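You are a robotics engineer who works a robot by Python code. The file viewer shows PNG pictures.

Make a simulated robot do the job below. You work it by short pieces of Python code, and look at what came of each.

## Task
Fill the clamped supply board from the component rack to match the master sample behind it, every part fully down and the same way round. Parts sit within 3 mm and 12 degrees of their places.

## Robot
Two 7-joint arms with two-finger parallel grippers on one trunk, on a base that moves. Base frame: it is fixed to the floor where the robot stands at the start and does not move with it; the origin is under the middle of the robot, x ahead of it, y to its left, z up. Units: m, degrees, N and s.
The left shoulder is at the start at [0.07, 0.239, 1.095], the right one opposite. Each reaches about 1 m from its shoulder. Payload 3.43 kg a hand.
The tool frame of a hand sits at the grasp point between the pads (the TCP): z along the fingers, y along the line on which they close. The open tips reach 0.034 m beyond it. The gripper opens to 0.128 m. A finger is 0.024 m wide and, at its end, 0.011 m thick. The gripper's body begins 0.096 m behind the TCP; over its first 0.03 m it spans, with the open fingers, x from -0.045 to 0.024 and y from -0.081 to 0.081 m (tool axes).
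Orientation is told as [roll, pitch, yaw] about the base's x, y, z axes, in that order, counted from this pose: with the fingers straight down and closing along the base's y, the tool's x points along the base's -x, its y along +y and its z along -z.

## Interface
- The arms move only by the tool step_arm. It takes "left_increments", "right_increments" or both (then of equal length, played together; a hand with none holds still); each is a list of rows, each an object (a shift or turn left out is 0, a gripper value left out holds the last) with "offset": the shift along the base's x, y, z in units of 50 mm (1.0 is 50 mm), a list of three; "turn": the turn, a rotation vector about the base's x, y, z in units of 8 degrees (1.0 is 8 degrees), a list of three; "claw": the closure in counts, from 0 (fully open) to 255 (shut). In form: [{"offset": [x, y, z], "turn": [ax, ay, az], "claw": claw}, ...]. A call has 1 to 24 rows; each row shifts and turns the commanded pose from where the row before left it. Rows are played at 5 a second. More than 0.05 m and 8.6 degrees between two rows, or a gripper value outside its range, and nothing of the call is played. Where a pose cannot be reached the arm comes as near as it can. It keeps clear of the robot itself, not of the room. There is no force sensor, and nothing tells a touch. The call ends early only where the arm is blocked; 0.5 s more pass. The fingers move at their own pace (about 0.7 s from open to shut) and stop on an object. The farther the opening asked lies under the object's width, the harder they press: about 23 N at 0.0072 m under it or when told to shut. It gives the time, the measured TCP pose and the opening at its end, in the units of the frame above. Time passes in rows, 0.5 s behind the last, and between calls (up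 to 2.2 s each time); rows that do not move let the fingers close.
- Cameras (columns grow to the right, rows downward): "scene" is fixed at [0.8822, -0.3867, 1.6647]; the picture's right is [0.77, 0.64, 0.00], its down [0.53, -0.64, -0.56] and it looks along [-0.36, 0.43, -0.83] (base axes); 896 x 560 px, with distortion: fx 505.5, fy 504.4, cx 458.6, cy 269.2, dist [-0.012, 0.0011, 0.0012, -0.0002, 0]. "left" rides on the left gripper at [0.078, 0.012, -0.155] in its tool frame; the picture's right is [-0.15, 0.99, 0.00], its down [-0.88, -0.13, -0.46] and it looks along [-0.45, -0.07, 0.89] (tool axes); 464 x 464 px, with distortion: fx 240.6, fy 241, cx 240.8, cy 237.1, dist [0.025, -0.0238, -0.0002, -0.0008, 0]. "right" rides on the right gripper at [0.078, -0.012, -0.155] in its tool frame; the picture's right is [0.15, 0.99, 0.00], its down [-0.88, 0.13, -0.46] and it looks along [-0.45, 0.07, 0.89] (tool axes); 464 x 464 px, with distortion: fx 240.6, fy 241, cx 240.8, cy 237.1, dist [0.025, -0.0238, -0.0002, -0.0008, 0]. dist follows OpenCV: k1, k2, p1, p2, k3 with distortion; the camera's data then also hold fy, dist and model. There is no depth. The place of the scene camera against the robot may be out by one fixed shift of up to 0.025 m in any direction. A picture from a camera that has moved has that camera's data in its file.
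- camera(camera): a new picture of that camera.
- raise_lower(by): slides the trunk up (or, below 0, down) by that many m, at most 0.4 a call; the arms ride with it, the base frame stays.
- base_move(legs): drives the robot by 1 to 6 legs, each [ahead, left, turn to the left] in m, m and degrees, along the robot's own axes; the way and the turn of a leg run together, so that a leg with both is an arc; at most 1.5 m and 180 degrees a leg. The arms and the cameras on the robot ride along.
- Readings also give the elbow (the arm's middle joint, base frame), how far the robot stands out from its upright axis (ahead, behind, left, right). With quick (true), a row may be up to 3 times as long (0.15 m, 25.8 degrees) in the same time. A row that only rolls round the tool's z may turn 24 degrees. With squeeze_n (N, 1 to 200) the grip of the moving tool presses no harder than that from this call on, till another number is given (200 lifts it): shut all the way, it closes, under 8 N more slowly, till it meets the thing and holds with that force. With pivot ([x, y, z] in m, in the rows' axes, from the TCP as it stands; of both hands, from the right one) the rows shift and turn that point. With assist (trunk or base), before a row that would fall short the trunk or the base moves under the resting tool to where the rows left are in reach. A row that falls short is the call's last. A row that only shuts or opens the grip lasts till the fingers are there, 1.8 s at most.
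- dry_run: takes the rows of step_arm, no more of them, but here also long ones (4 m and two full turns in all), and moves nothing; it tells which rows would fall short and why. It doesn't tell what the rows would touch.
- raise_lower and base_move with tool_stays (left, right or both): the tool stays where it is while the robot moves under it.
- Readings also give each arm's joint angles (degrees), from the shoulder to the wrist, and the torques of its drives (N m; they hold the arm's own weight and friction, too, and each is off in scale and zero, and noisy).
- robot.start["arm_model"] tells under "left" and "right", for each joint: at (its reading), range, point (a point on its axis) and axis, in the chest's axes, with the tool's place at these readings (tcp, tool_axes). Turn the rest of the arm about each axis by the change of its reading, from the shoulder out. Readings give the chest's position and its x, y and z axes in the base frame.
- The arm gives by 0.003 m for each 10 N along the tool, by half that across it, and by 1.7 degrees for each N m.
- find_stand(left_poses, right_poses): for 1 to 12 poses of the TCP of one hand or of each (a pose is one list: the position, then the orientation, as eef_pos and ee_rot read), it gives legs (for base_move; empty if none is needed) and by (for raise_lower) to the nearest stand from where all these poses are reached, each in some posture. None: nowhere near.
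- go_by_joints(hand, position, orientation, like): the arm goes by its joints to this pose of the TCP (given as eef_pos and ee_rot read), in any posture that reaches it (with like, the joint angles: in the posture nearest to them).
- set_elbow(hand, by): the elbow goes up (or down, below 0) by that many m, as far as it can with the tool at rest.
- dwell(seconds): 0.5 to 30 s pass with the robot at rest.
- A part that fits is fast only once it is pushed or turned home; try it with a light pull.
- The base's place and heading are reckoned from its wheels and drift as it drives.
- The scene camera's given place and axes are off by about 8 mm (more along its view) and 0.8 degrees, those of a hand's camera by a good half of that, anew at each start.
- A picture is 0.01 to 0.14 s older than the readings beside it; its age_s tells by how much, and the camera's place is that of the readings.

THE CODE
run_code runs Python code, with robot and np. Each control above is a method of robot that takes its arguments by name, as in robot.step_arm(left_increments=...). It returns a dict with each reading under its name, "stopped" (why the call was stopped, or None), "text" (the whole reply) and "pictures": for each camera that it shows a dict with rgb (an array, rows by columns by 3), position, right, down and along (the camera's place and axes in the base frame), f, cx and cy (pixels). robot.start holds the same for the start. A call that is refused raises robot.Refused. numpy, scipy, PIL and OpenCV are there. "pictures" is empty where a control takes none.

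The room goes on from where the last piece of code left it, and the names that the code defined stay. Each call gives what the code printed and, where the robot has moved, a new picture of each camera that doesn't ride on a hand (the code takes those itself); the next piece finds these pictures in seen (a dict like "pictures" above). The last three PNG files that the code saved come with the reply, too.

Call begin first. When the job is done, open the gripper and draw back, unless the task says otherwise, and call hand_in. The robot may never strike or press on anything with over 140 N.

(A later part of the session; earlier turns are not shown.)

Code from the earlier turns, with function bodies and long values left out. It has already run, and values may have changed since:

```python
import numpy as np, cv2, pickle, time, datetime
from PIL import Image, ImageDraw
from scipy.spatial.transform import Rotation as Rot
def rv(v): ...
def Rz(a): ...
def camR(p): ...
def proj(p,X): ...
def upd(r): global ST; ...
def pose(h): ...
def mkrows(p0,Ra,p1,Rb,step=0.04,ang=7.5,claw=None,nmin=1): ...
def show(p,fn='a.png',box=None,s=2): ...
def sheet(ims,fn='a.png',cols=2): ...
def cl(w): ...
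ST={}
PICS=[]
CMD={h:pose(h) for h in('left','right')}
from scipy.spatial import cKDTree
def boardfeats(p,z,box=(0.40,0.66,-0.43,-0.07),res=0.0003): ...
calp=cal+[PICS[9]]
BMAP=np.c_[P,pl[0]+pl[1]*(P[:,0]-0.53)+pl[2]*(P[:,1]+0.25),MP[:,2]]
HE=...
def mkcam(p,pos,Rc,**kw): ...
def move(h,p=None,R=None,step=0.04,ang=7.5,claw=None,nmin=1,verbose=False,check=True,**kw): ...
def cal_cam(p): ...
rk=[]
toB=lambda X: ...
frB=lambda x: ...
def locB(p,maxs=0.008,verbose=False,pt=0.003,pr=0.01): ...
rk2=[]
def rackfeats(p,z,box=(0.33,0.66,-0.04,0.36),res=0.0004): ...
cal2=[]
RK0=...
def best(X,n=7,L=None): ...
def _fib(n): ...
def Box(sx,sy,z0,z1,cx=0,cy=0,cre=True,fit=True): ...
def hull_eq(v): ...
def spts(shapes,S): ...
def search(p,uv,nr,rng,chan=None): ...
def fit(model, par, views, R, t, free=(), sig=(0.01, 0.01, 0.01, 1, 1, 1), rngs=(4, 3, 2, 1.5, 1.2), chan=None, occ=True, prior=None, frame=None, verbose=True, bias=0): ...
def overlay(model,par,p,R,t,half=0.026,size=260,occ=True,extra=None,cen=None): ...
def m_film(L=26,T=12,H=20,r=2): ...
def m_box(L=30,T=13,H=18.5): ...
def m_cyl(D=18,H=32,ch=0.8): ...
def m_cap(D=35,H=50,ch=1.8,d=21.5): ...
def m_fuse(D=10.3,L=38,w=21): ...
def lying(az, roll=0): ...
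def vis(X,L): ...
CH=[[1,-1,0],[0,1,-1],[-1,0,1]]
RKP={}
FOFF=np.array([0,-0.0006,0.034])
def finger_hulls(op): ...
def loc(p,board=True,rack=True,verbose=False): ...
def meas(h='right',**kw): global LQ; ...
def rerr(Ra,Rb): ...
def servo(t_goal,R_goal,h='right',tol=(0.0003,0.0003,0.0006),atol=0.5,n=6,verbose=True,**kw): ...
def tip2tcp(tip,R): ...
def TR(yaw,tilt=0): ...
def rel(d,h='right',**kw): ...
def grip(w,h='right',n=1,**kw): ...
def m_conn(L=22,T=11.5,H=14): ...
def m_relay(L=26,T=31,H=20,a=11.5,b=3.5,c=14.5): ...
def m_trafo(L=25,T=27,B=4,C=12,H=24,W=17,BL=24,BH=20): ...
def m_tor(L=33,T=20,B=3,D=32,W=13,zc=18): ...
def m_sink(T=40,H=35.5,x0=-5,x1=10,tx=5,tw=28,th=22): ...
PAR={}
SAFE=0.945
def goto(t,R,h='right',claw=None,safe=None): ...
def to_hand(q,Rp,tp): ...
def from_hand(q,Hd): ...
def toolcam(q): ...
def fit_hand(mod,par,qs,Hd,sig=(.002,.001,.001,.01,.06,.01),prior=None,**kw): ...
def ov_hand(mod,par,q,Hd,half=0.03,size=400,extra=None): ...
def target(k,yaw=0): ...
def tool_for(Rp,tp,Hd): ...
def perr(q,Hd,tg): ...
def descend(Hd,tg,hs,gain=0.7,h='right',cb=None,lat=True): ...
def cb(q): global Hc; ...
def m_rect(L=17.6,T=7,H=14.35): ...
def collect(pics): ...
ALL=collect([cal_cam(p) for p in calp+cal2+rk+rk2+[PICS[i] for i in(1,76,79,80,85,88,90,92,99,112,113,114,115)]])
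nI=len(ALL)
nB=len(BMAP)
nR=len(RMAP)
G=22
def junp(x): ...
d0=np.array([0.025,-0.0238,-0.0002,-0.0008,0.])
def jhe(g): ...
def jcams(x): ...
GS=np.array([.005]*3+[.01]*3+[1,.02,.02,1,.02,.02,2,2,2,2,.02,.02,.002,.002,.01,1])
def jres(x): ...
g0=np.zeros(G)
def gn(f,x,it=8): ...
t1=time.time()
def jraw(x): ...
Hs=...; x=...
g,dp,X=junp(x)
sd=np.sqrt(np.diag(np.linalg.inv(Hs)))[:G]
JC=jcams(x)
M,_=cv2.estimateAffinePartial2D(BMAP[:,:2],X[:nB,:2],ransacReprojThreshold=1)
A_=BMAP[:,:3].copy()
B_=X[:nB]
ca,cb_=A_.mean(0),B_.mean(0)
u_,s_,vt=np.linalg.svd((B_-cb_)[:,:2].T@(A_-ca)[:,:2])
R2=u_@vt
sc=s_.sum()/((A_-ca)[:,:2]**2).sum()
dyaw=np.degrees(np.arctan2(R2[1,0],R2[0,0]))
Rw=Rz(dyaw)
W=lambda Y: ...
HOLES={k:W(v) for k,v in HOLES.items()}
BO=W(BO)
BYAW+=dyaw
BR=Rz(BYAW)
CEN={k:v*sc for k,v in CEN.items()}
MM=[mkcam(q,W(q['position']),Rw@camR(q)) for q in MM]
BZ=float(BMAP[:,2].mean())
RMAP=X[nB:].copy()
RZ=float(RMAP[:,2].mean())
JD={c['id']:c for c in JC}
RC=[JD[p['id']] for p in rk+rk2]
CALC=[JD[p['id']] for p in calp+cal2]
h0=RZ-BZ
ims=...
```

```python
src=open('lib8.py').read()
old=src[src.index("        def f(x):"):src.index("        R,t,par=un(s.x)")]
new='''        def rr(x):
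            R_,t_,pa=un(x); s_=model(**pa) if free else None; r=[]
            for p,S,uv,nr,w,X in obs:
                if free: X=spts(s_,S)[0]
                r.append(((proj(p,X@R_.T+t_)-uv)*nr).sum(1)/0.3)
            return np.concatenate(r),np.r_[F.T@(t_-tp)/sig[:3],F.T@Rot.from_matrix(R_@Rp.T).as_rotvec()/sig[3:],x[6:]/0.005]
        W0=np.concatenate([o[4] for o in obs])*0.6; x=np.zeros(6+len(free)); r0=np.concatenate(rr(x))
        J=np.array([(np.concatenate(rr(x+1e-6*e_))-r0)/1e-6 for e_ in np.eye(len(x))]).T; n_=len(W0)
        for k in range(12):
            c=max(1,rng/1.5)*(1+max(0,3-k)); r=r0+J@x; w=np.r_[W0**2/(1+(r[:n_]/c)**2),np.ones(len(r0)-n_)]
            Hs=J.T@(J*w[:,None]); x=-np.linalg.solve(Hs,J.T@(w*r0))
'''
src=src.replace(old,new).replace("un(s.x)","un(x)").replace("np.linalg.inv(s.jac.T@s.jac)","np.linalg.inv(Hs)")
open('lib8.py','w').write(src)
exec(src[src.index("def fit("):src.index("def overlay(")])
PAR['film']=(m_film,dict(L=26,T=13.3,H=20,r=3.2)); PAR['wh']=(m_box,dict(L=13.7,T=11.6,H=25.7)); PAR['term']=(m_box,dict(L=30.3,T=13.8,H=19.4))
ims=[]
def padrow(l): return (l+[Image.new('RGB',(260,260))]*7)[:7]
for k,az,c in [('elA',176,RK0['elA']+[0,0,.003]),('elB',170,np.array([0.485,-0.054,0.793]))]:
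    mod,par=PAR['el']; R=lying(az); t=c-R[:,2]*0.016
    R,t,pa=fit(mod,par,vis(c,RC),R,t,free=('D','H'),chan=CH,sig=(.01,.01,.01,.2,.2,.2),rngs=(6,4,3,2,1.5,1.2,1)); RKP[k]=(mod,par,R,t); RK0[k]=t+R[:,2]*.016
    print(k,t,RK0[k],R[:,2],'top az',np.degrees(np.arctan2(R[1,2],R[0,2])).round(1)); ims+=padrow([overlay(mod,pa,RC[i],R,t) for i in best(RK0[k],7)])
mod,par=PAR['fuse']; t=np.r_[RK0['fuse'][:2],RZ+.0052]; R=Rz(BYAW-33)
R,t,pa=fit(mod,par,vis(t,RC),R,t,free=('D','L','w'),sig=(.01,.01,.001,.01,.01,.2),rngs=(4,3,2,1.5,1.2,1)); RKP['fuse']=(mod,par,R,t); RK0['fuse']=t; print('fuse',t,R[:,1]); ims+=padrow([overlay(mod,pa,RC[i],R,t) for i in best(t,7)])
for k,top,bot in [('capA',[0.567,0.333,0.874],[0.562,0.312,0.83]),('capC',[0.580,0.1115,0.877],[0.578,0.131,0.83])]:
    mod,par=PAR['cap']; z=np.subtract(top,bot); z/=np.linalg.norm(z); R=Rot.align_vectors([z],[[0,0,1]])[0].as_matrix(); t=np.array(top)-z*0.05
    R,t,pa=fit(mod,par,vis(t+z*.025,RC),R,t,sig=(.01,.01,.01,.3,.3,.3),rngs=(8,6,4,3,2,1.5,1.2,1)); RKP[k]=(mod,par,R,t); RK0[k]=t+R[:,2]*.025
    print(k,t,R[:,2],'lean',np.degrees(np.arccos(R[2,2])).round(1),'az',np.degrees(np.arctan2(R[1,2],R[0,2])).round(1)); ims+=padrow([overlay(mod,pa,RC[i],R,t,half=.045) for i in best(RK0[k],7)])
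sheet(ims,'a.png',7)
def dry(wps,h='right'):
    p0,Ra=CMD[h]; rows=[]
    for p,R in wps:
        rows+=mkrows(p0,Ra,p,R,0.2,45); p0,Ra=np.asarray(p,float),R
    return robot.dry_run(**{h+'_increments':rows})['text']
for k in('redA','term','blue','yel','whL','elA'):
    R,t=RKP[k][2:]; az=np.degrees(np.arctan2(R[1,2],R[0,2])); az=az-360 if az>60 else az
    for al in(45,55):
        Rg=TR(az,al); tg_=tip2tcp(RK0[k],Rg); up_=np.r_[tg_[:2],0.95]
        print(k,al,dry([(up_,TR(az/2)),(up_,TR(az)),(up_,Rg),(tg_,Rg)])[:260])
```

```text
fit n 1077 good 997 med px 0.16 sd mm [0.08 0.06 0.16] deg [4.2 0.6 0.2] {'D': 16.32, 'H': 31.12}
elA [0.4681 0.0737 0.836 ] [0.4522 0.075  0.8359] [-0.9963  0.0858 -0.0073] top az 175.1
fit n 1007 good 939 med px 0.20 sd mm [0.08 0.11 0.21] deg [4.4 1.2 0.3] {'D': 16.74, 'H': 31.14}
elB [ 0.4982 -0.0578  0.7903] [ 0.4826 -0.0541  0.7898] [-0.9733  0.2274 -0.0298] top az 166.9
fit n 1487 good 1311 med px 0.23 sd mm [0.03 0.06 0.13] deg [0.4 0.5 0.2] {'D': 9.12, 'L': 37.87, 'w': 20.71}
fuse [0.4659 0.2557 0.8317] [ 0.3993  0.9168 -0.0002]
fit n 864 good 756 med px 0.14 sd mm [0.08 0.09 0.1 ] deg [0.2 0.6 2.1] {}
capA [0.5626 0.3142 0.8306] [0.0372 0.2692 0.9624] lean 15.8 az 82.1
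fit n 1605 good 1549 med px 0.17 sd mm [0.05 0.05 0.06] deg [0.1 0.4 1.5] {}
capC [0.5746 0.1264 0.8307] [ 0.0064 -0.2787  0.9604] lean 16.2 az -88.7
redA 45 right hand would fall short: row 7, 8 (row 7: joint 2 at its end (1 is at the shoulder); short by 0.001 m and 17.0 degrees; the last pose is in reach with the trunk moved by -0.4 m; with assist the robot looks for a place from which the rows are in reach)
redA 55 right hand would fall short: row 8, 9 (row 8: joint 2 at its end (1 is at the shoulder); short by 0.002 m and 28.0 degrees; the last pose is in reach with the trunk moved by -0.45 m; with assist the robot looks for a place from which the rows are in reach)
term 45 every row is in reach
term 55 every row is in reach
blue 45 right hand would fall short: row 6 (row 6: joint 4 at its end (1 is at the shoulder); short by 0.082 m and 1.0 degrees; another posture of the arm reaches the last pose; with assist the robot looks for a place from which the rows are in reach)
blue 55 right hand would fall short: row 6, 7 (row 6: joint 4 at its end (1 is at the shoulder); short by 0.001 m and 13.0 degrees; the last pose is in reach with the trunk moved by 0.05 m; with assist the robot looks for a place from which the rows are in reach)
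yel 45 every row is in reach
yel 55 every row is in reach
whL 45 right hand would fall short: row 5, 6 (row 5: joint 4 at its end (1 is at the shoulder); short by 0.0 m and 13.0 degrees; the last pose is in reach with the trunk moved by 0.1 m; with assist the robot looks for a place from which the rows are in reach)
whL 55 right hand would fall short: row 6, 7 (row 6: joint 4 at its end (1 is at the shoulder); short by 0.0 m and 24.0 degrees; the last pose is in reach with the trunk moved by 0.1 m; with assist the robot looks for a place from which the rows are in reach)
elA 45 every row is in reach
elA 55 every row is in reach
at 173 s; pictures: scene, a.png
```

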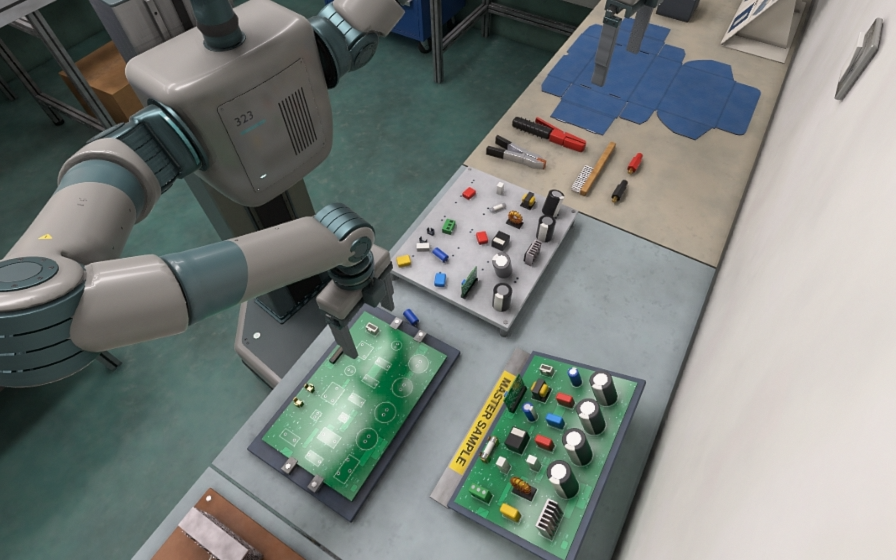

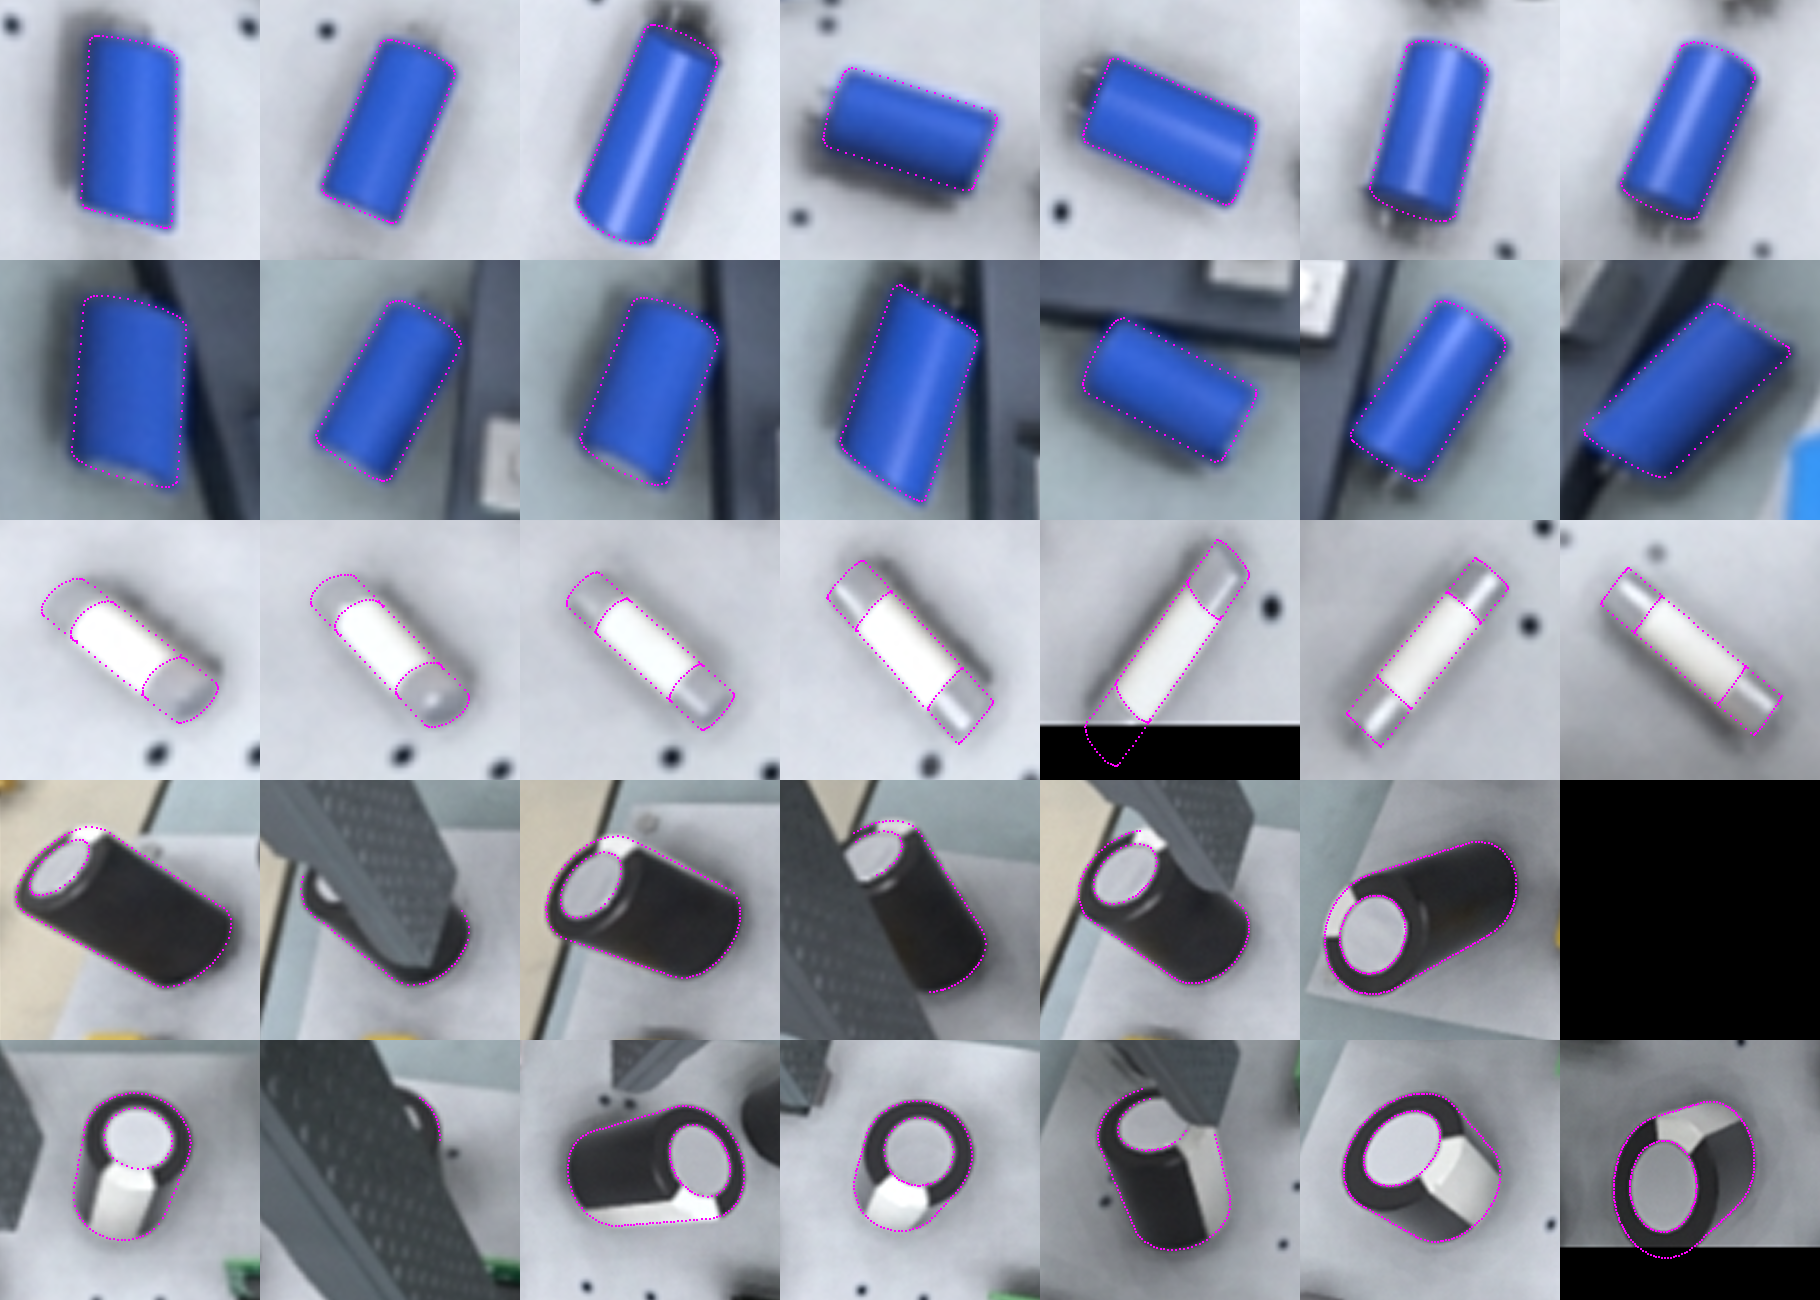

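```python
lib12=r'''
def boxpts(x0,x1,y0,y1,z0,z1,sp):
    g=[np.linspace(a,b,max(2,int(np.ceil(abs(b-a)/sp))+1)) for a,b in((x0,x1),(y0,y1),(z0,z1))]
    P=np.stack(np.meshgrid(*g,indexing='ij'),-1); m=np.ones(P.shape[:3],bool); m[1:-1,1:-1,1:-1]=False; return P[m]
_GP={}
def grip_pts(op):
    k=round(op,4)
    if k not in _GP:
        P=[]
        for s in(-1,1):
            P+=[boxpts(-.012,.012,s*op/2,s*(op/2+.011),-.012,.034,.0015),boxpts(-.0125,.0125,s*op/2,s*(op/2+.019),-.045,-.010,.003),boxpts(-.014,.014,s*op/2,s*(op/2+.027),-.096,-.045,.004)]
        P=np.concatenate(P)+[0,FOFF[1],0]
        _GP[k]=np.concatenate([P,boxpts(-.045,.026,-.083,.083,-.15,-.096,.006),boxpts(.03,.105,-.035,.02,-.19,-.135,.008),boxpts(-.055,.055,-.055,.055,-.30,-.15,.012)])
    return _GP[k]
def whulls(k):
    mod,par,R,t=WORLD[k]; key=(k,R.tobytes(),t.tobytes())
    if key not in _WH:
        out=[]
        for s in mod(**par):
            if s.get('flat'): continue
            V=s['v']@R.T+t; E=np.unique(hull_eq(V).round(6),axis=0); out.append((E,V.min(0),V.max(0)))
        _WH[key]=out
    return _WH[key]
_WH={}
def clear(t,R,op,skip=(),extra=None,n=4):
    P=grip_pts(op)@R.T+t
    if extra is not None: P=np.r_[P,extra]
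    out=[]
    for k in WORLD:
        if k in skip: continue
        d=1
        for E,lo,hi in whulls(k):
            m=((P>lo-0.03)&(P<hi+0.03)).all(1)
            if m.any(): d=min(d,(P[m]@E[:,:3].T+E[:,3]).max(1).min())
        if d<0.03: out.append((round(float(d)*1e3,1),k))
    return sorted(out)[:n]
def m_blk(L,T,H): return [Box(L,T,0,H)]
def blk(x0,x1,y0,y1,z0,z1): return (m_blk,dict(L=x1-x0,T=y1-y0,H=z1-z0),BR,frB([(x0+x1)/2e3,(y0+y1)/2e3,z0/1e3]))
def az_of(v):
    a=np.degrees(np.arctan2(v[1],v[0])); return a-360 if a>60 else a
def slant(k,al,mu=1.5,mw=2.0,floor=None):
    """tool pose for a lying part: leaning by al toward its top"""
    mod,par,R,t=WORLD[k]; z=R[:,2]*[1,1,0]; z/=np.linalg.norm(z); Rg=TR(az_of(z),al); a=np.radians(al)
    tip=np.r_[t[:2],RZ if floor is None else floor]+z*(mw+12*np.cos(a))*1e-3+np.array([0,0,mu+12*np.sin(a)])*1e-3
    return tip2tcp(tip,Rg),Rg
def top_grasp(k,yaw,tipz,off=(0,0)):
    mod,par,R,t=WORLD[k]; V=np.concatenate([s['v'] for s in mod(**par)]); c=R@((V.min(0)+V.max(0))/2)+t; Rg=TR(yaw)
    return tip2tcp(np.r_[c[:2],tipz]+Rz(yaw)@np.r_[off,0]*1e-3,Rg),Rg
'''
open('lib12.py','w').write(lib12); exec(lib12)
PAR['el']=(m_cyl,dict(D=17.4,H=31.6,ch=0.8))
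WORLD={k:v for k,v in RKP.items() if k!='conn'}
for k in('elA','elB'): WORLD[k]=(*PAR['el'],*RKP[k][2:])
WORLD['conn']=(*PAR['conn'],*target('conn'))
H0=h0*1e3; TZ=0.780
WORLD.update(rack=blk(-114,161,249,579,H0-8,H0),board=blk(-102.5,88.2,-141.5,148.5,-2,0),jig=blk(-120,104,-162,168,-20,-5),table=blk(-150,450,-900,1200,-40,(TZ-BZ)*1e3),
  master=blk(205,460,-185,175,-20,60),master2=blk(300,460,-185,175,-20,125),card=blk(51,62,255,313,H0,H0+40),rclip1=blk(-90,-74,358,371,H0,H0+14),rclip2=blk(-90,-74,327,340,H0,H0+14),
  screw=blk(-110,-100,253,263,H0,H0+3),socket=blk(-93,-82,29,82,0,9),clip1=blk(-95,-80,-38,-26,0,15),clip2=blk(-95,-80,-68,-56,0,15),
  cl1=blk(15,32,145,172,0,8),cl2=blk(-40,-23,145,172,0,8),cl3=blk(15,32,-165,-138,0,8),cl4=blk(-40,-23,-165,-138,0,8))
ims=[]
for k in('screw','rclip1','rclip2','card'):
    mod,par,R,t=WORLD[k]; ims+=padrow([overlay(mod,par,RC[i],R,t,half=.04 if k=='card' else .02) for i in best(t,7)])
for k in('socket','clip2','cl2'):
    mod,par,R,t=WORLD[k]; ims+=padrow([overlay(mod,par,CALC[i],R,t,half=.035 if k=='socket' else .02) for i in best(t,7,CALC)])
sheet(ims,'a.png',7)
for k,op in(('yel',.034),('term',.038),('elA',.026)):
    for al in(45,55): print(k,al,clear(*slant(k,al),op))
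```

```text
yel 45 [(1.5, 'rack'), (1.7, 'screw'), (3.7, 'yel'), (13.2, 'whL')]
yel 55 [(0.9, 'screw'), (1.5, 'rack'), (3.7, 'yel'), (13.2, 'whL')]
term 45 [(0.1, 'rclip1'), (1.5, 'rack'), (3.8, 'term'), (17.5, 'rclip2')]
term 55 [(-0.6, 'rclip1'), (1.5, 'rack'), (3.8, 'term'), (12.3, 'rclip2')]
elA 45 [(1.5, 'rack'), (4.3, 'elA'), (9.9, 'whL'), (13.2, 'rclip2')]
elA 55 [(1.5, 'rack'), (4.3, 'elA'), (7.9, 'whL'), (11.9, 'rclip2')]
at 173 s; pictures: a.png
```

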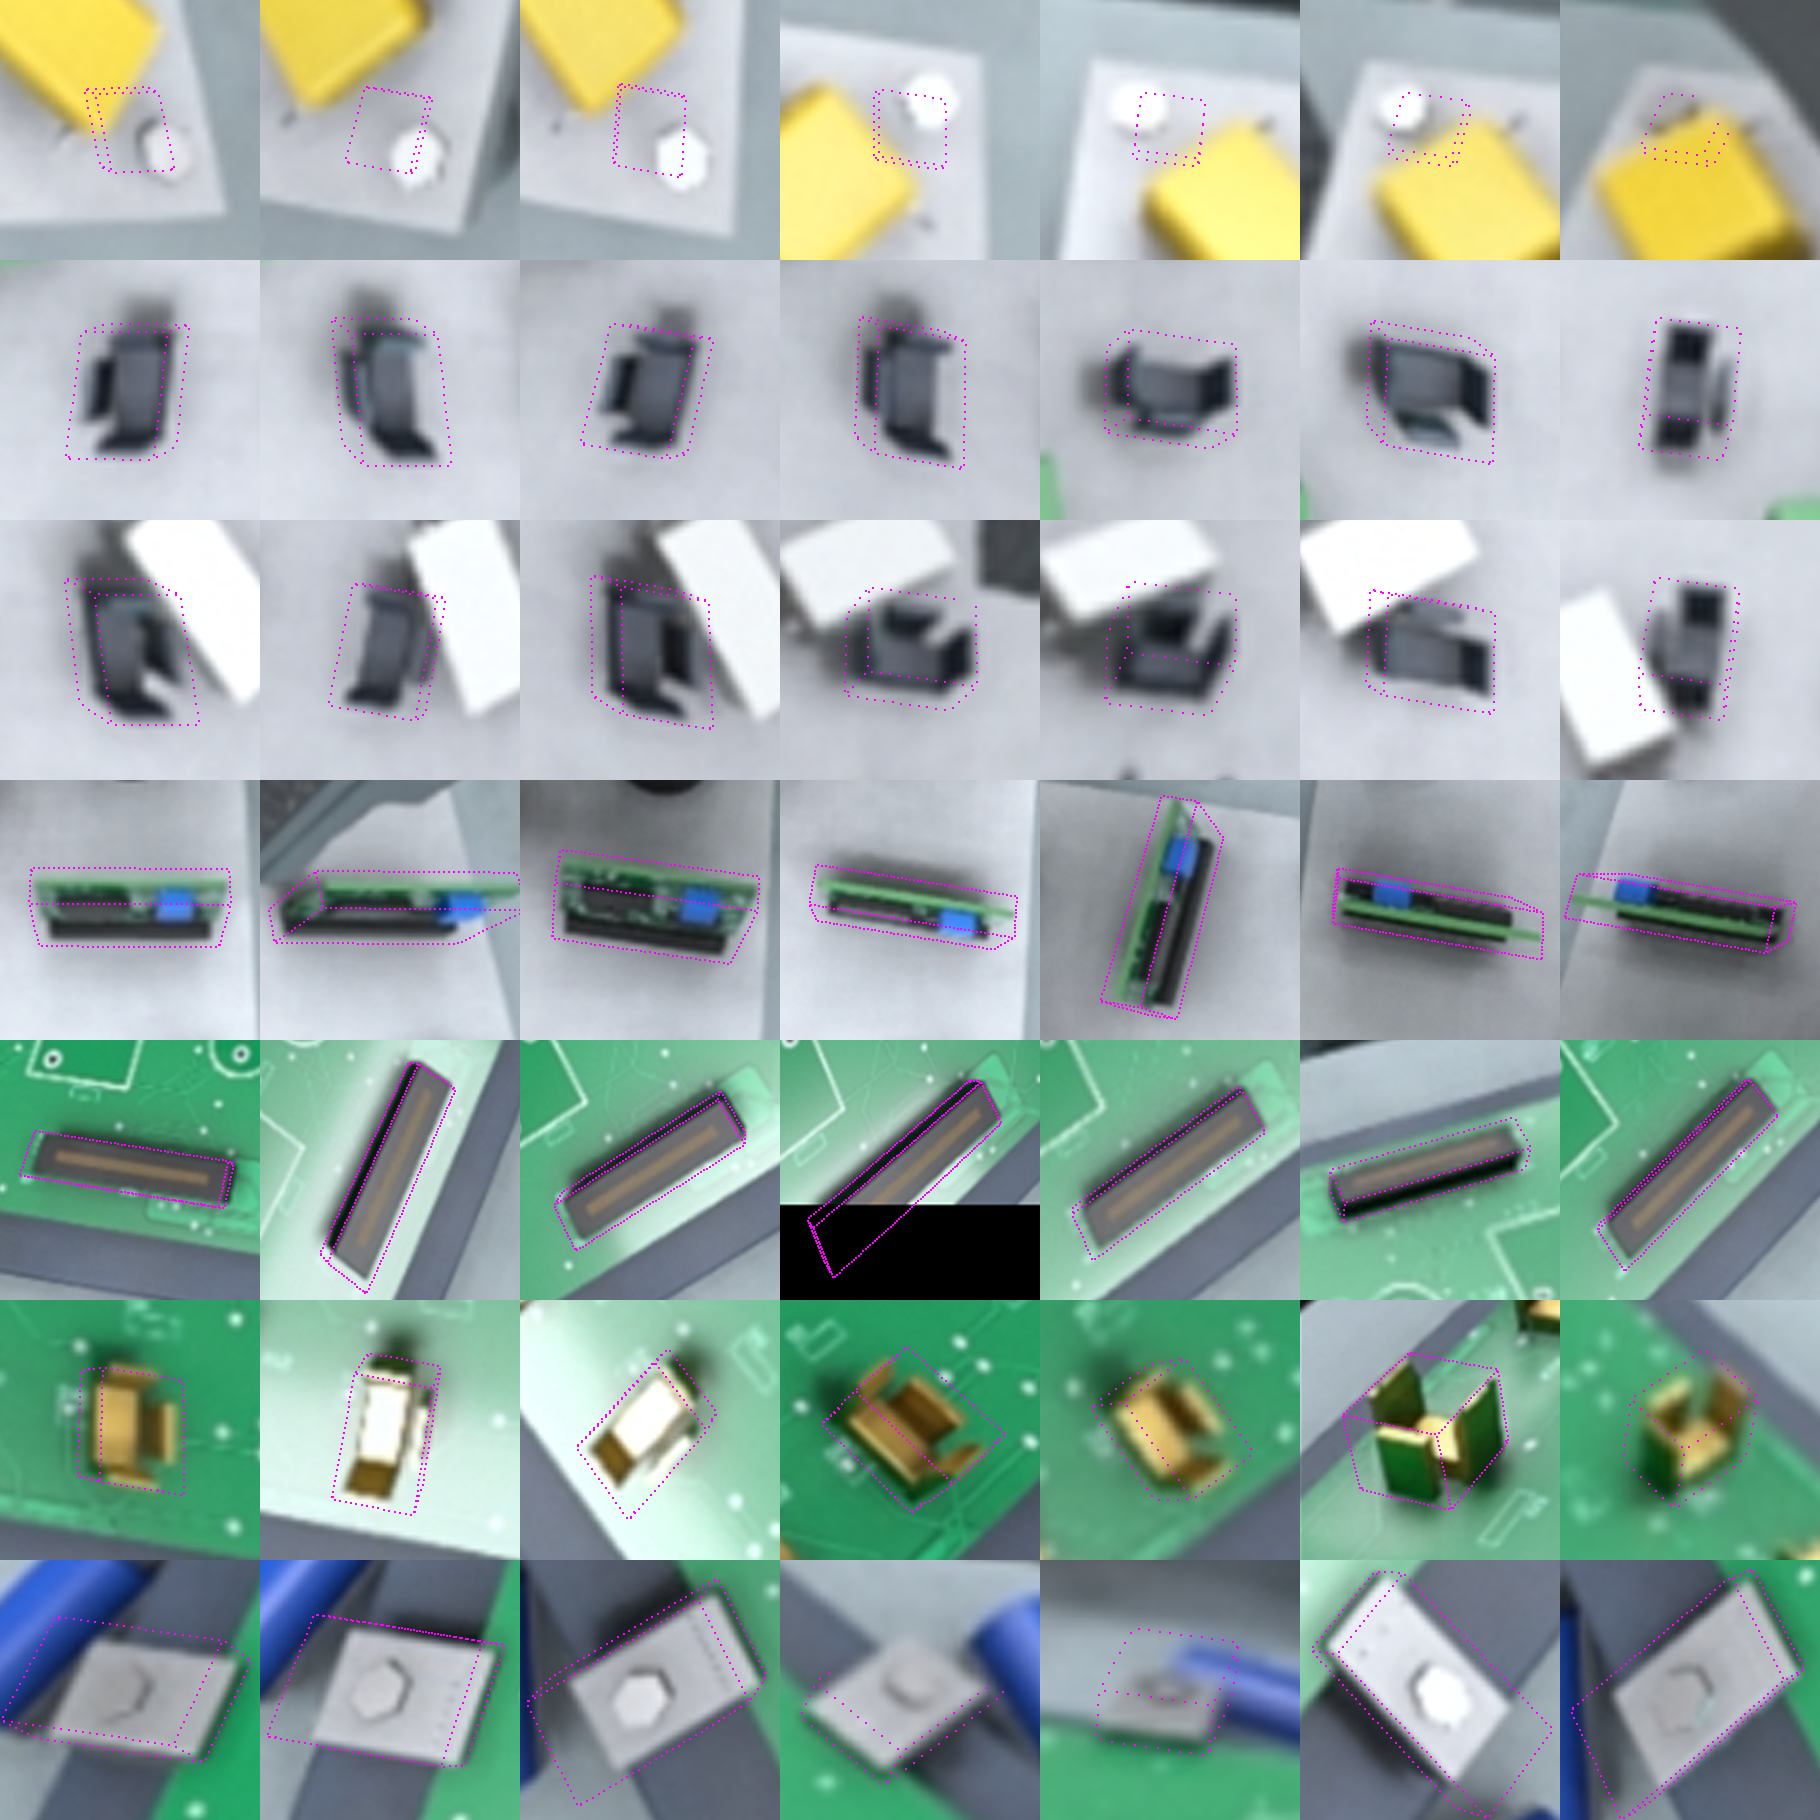

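```python
WORLD['screw']=blk(-113,-105,250,258,H0,H0+2.5)
b=toB(RMAP)*1e3; G_={'a':[(58.35,349,0,11.25),(58.35,349,0,-11.25)]}
nom=np.array([[58.35,360.25],[-11.65,287.75],[-11.65,337.75],[-11.65,360.25],[-11.65,410.25],[-11.65,417.75],[-11.65,469],[-11.65,489],[-81.65,295.25],[-81.65,467.75],[-81.65,540.25],[-81.65,547.75],[58.35,337.75],[128.35,354]])
Af=np.linalg.lstsq(np.c_[nom,np.ones(14)],b[:,:2],rcond=None)[0]; print(Af,np.abs(np.c_[nom,np.ones(14)]@Af-b[:,:2]).max())
gr=lambda x,y:frB(np.r_[np.array([x,y,1])@Af,H0]*1e-3)
new=[(-81.65,408),(-81.65,420),(-11.65,540.5),(-11.65,547.5),(-11.65,280.25),(-81.65,272.75),(-81.65,490.25),(128.35,344)]+[(128.35,y+d) for y in(284,479,544) for d in(-5,5)]+[(58.35+d,479) for d in(-12,12)]+[(58.35+9,544-9),(58.35-9,544+9),(58.35,414-11),(58.35+8,414+11),(58.35-8,414+11),(128.35-8.2,414+12.5),(128.35-8.2,414-12.5),(128.35+5.6,414)]
RMAP=np.r_[RMAP,[gr(*v) for v in new[:16]]]
lib13=r'''
def chk(t,R,op,skip=(),lim=0.4,extra=None):
    c=clear(t,R,op,skip,extra); print('clear',c)
    if c and c[0][0]<lim: raise RuntimeError('too close')
def safe_z(R): return SAFE if R[2,2]<-0.99 else SAFE+0.005
def travel(t,yaw,tilt=0,claw=None,h='right',R=None):
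    """rise, go upright, turn to yaw (kept within the wrist's range), travel, lean"""
    global YAW
    p0,Ra=CMD[h]; z=max(SAFE,t[2])
    if p0[2]<z-0.003: move(h,[p0[0],p0[1],z])
    ax=Ra[:,1]; y0=np.degrees(np.arctan2(-ax[0],ax[1])); y0+=360*np.round((YAW-y0)/360)
    t0=np.degrees(np.arctan2(Ra[2,0],-Ra[2,2])); p0=CMD[h][0]; p1=np.array([t[0],t[1],z])
    n=int(np.ceil(max(abs(yaw-y0)/8,abs(tilt-t0)/8,np.linalg.norm(p1-p0)/0.04,1)))
    if abs(yaw-y0)>40 and (abs(t0)>20 or abs(tilt)>20):
        wps=[(p0,y0,0),(p1,yaw,0),(p1,yaw,tilt)]
    else: wps=[(p1,yaw,tilt)]
    rows=[]; pa,ya,ta=p0,y0,t0; Rc=Ra; drows=[]
    for pb,yb,tb in wps:
        n=int(np.ceil(max(np.hypot(yb-ya,tb-ta)/7.8,np.linalg.norm(pb-pa)/0.04,0.5))); pp=pa; Rs=Rc
        for i in range(1,n+1):
            f=i/n; pn=pa+(pb-pa)*f; Rn=TR(ya+(yb-ya)*f,ta+(tb-ta)*f); rows+=mkrows(pp,Rc,pn,Rn,0.049,8.5,claw); pp,Rc=pn,Rn
        m=int(np.ceil(n/5)); pp=pa
        for i in range(1,m+1):
            f=i/m; pn=pa+(pb-pa)*f; Rn=TR(ya+(yb-ya)*f,ta+(tb-ta)*f); drows+=mkrows(pp,Rs,pn,Rn,1,360); pp,Rs=pn,Rn
        pa,ya,ta=pb,yb,tb
    d=robot.dry_run(**{h+'_increments':drows})
    if 'every row is in reach' not in d['text']: raise RuntimeError(d['text'])
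    for i in range(0,len(rows),24):
        r=upd(robot.step_arm(**{h+'_increments':rows[i:i+24]}))
        if r['stopped'] or 'short' in r['text']:
            CMD[h]=pose(h); print(r['text']); raise RuntimeError('stopped')
    CMD[h]=(p1,Rc); YAW=yaw
    if R is not None: move(h,R=R)
def approach(tg,Rg,op,above=0.022,tol=(.0005,.0005,.0005),skip=(),**kw):
    for dz in np.linspace(0,CMD['right'][0][2]-tg[2],8):
        c=clear(tg+[0,0,dz],Rg,op,skip)
        if c and c[0][0]<0.4: raise RuntimeError('path too close %s %s'%(dz,c))
    move('right',tg+[0,0,above+0.002],Rg); servo(tg+[0,0,above],Rg,tol=(.0008,.0008,.001),n=3,**kw)
    rel([0,0,-above+0.004],step=0.008); servo(tg+[0,0,0.003],Rg,tol=(.0007,.0007,.001),n=2,**kw)
    return servo(tg,Rg,tol=tol,n=4,**kw)
'''
open('lib13.py','w').write(lib13); exec(lib13)
YAW=8
tg_,Rg=slant('yel',52,mu=1.7); chk(tg_,Rg,.035)
travel(tg_,az_of(WORLD['yel'][2][:,2]),52,claw=cl(.035)); print(ST['right_joint angles'],ST['right_elbow'])
q,t,R=approach(tg_,Rg,.035)
mod,par,Rp,tp=WORLD['yel']; overlay(mod,par,q,Rp,tp,0.035,600).save('a.png'); show(q,'b.png')
```

```text
[[ 1.0004 -0.0001]
 [ 0.0002  1.0006]
 [-0.3936 -0.2888]] 0.07928634497982934
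clear [(1.7, 'rack'), (2.2, 'screw'), (4.2, 'yel'), (13.1, 'whL')]
[98.5, 29.6, -102.2, 106.0, -32.4, 67.4, -84.6] [0.4569, -0.4231, 1.1465]
servo 1 err mm [-0.06 -0.07 -0.71] deg [ 0.06 -0.01  0.05] (0, 11) 0.05
servo 1 err mm [-0.63 -0.18  0.3 ] deg [-0.02  0.02  0.03] (0, 12) 0.06
servo 1 err mm [ 0.14 -0.38 -0.25] deg [ 0.02 -0.05  0.04] (0, 12) 0.05
at 181 s; pictures: scene, a.png, b.png
```

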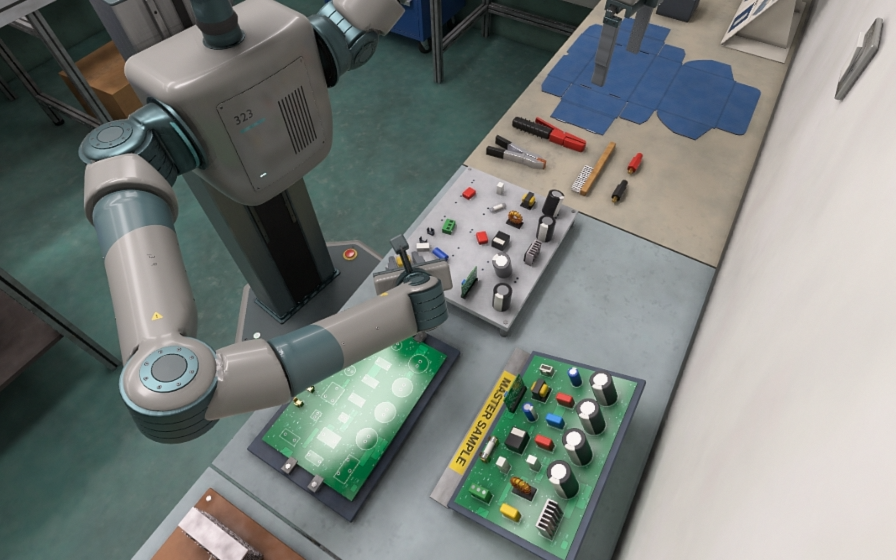

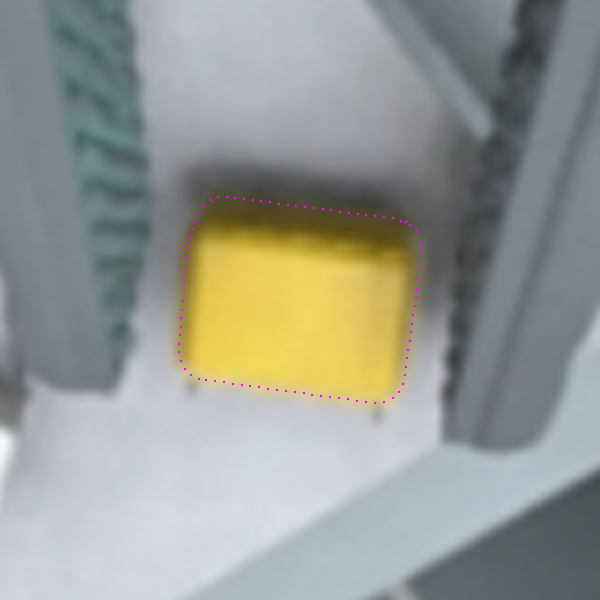

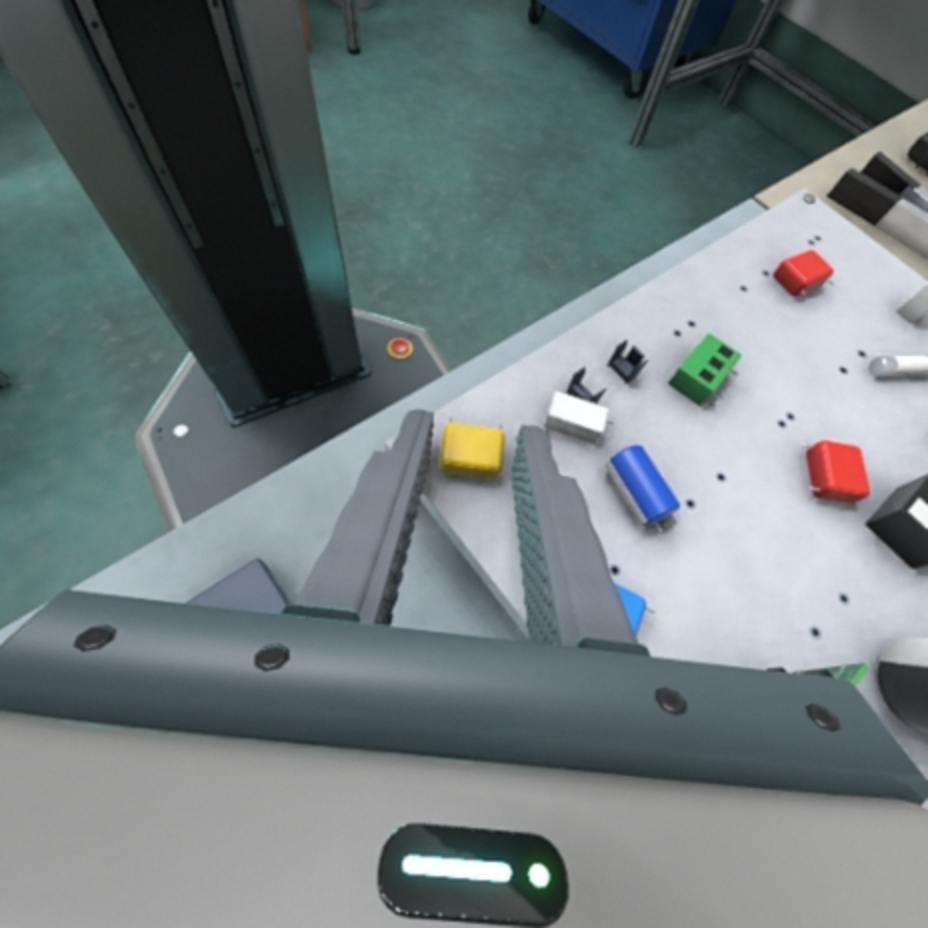

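```python
QEL=[q]
Hpre=to_hand(q,Rp,tp); print(grip(0))
q1,t,R=meas(); Hd0=to_hand(q1,Rp,tp); print((Hd0[1]-Hpre[1])*1e3); ims=[ov_hand(mod,par,q1,Hd0)]
rel([0,0,0.03],step=0.005); q2,t,R=meas(); print(ST['right_opening']); ims.append(ov_hand(mod,par,q2,Hd0))
Hd=fit_hand(mod,par,[q1,q2],Hd0,sig=(.0007,.001,.0003,.005,.015,.005),chan=CH); ims.append(ov_hand(mod,par,q2,Hd))
sheet(ims,'a.png',4)
```

```text
0.026
[-0.2861  0.7926 -0.1827]
0.026
fit n 82 good 80 med px 0.19 sd mm [0.15 0.32 0.28] deg [0.3 0.9 0.3] {}
  in hand: moved mm [ 0.02 -0.64 -0.14] deg [-0.1  0.   0.1]  t [ 1.71 -0.38 43.6 ]
at 184 s; pictures: scene, a.png
```

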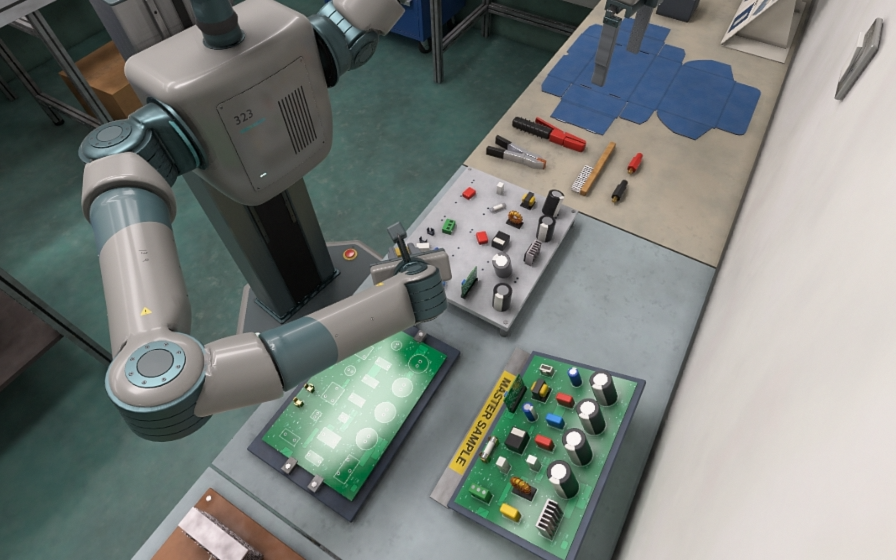

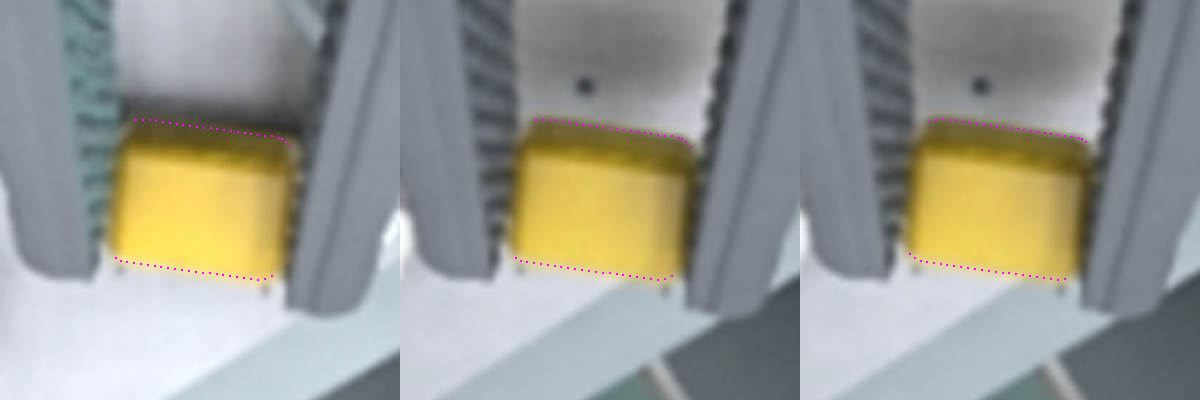

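```python
lib14=r'''
def yaw_tilt(R,near):
    ax=R[:,1]; y=np.degrees(np.arctan2(-ax[0],ax[1])); y+=360*np.round((near-y)/360); return y,np.degrees(np.arctan2(R[2,0],-R[2,2]))
def holes_ov(k): return [(HOLES[k],(255,255,0))] if k in HOLES else []
def pins_ov(k,q,Hd,tg,L=0.005):
    if k not in HOLES: return []
    Rp,tp=from_hand(q,Hd); P=(HOLES[k]-tg[1])@tg[0]*[1,1,0]
    return [(np.array([p+[0,0,-l] for p in P for l in (L,)])@Rp.T+tp,(0,255,255))]
def hover(k,tg,Hd,near,op,h=0.0075):
    tt,Rt=tool_for(*tg,Hd); y,ti=yaw_tilt(Rt,near); print('yaw,tilt',round(y,1),round(ti,1))
    chk(tt,Rt,op,skip=('held',))
    travel(tt,y,ti,R=Rt); print(ST['right_joint angles'])
    move('right',tt+[0,0,0.022]); return servo(tt+[0,0,0.018],Rt,tol=(.001,.001,.001),n=2,rack=False)[0]
def align(tg,Hd,h=0.007,tol=0.00035,n=8):
    tt,Rt=tool_for(*tg,Hd); e=perr(LQ,Hd,tg)[0]
    if e[2]*1e-3-h>0.004: rel([0,0,-(e[2]*1e-3-h-0.001)],step=0.01)
    return servo(tt+[0,0,h],Rt,tol=(tol,tol,.0008),n=n,rack=False)[0]
'''
open('lib14.py','w').write(lib14); exec(lib14)
del WORLD['yel']; tg=target('yel')
q=hover('yel',tg,Hd,-262,.035)
H2=fit_hand(mod,par,[q],Hd,sig=(.0007,.0003,.0003,.005,.015,.005),chan=CH)
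q=align(tg,Hd); print(perr(q,Hd,tg))
ov_hand(mod,par,q,Hd,size=700,extra=holes_ov('yel')+pins_ov('yel',q,Hd,tg)).save('a.png'); show(q,'b.png')
```

```text
yaw,tilt -262.1 -38.0
clear [(-0.8, 'cl3'), (-0.8, 'cl4'), (1.2, 'board'), (6.2, 'jig')]
Traceback (most recent call last):
  File "code52", line 22, in <module>
    q=hover('yel',tg,Hd,-262,.035)
RuntimeError: too close
at 184 s; pictures: none, as the robot has not moved
```

```python
def m_clamp(L=16,T=22,H=4,z0=0): return [Box(L,T,z0,H)]
ims=[]
for k,c in(('cl1',(23.5,156)),('cl2',(-31.8,156)),('cl3',(23.5,-149.5)),('cl4',(-31.8,-149.5))):
    t=frB([c[0]/1e3,c[1]/1e3,0]); V=vis(t,CALC)
    R,t,pa=fit(m_clamp,dict(L=16,T=22,H=4,z0=0),V,BR,t,free=('L','T','H'),sig=(.003,.003,1e-5,1e-4,1e-4,1e-4),rngs=(3,2,1.5,1.2,1)); print(k,toB(t)*1e3)
    WORLD[k]=(m_clamp,pa,R,t); s_=np.sign(c[1]); WORLD[k+'b']=blk(c[0]-4,c[0]+4,c[1]+s_*3.5-4,c[1]+s_*3.5+4,0,pa['H']+3)
    ims+=padrow([overlay(m_clamp,pa,CALC[i],R,t,half=.02) for i in best(t,7,CALC)])
sheet(ims,'a.png',7)
tt,Rt=tool_for(*tg,Hd); print(clear(tt,Rt,.035),clear(tt,Rt,.026))
```

```text
fit n 1375 good 1325 med px 0.18 sd mm [0.02 0.04 0.01] deg [0. 0. 0.] {'L': 15.8, 'T': 23.84, 'H': 2.67}
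cl1 [ 22.9795 156.8379  -0.0008]
fit n 1146 good 1141 med px 0.16 sd mm [0.02 0.06 0.01] deg [0. 0. 0.] {'L': 15.77, 'T': 23.52, 'H': 2.46}
cl2 [-32.0263 156.9354   0.0016]
fit n 1171 good 1102 med px 0.16 sd mm [0.03 0.05 0.01] deg [0. 0. 0.] {'L': 15.89, 'T': 23.63, 'H': 2.48}
cl3 [  22.9994 -149.2256    0.0016]
fit n 1353 good 1283 med px 0.15 sd mm [0.02 0.04 0.01] deg [0. 0. 0.] {'L': 15.78, 'T': 23.77, 'H': 2.48}
cl4 [ -32.0759 -149.3139   -0.0004]
[(1.2, 'board'), (1.3, 'cl3'), (1.4, 'cl4'), (6.2, 'jig')] [(1.2, 'board'), (1.3, 'cl3'), (1.4, 'cl4'), (6.2, 'jig')]
at 184 s; pictures: a.png
```

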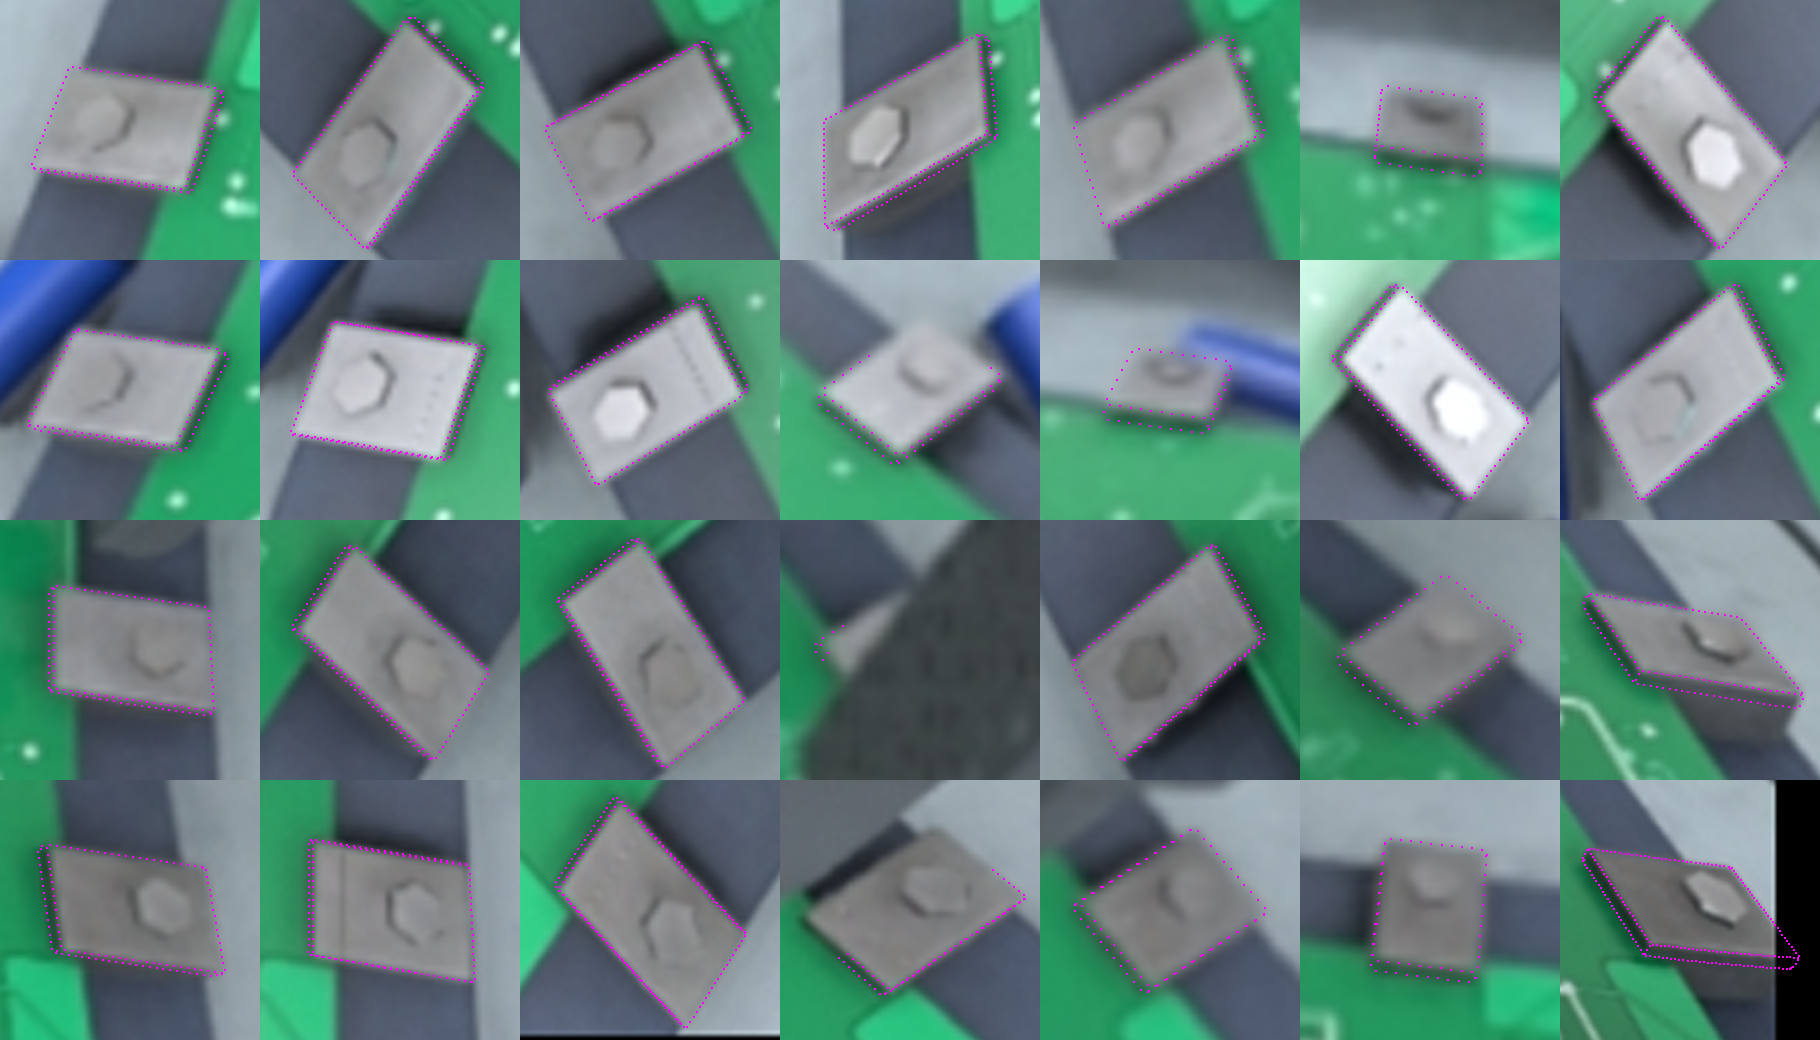

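```python
q=hover('yel',tg,Hd,-262,.035)
H2=fit_hand(mod,par,[q],Hd,sig=(.0007,.0003,.0003,.005,.015,.005),chan=CH)
q=align(tg,Hd); print(perr(q,Hd,tg))
ov_hand(mod,par,q,Hd,size=700,extra=holes_ov('yel')+pins_ov('yel',q,Hd,tg)).save('a.png'); show(q,'b.png')
```

```text
yaw,tilt -262.1 -38.0
clear [(1.2, 'board'), (1.3, 'cl3'), (1.4, 'cl4'), (6.2, 'jig')]
[113.0, 69.7, -114.6, 94.6, -45.0, 78.3, 99.4]
servo 1 err mm [-0.66 -0.09 -0.8 ] deg [ 0.01  0.27 -0.07] (9, 0) 0.16
fit n 40 good 40 med px 0.41 sd mm [0.18 0.26 0.29] deg [0.3 0.9 0.3] {}
  in hand: moved mm [-0.12  0.01 -0.12] deg [ 0.  0. -0.]  t [ 1.59 -0.37 43.48]
servo 7 err mm [0.33 0.21 0.21] deg [ 0.11  0.27 -0.09] (10, 0) 0.16
(array([-0.236 , -0.2475,  6.7287]), array([-0.1429, -0.2571,  0.0855]))
at 201 s; pictures: scene, a.png, b.png
```

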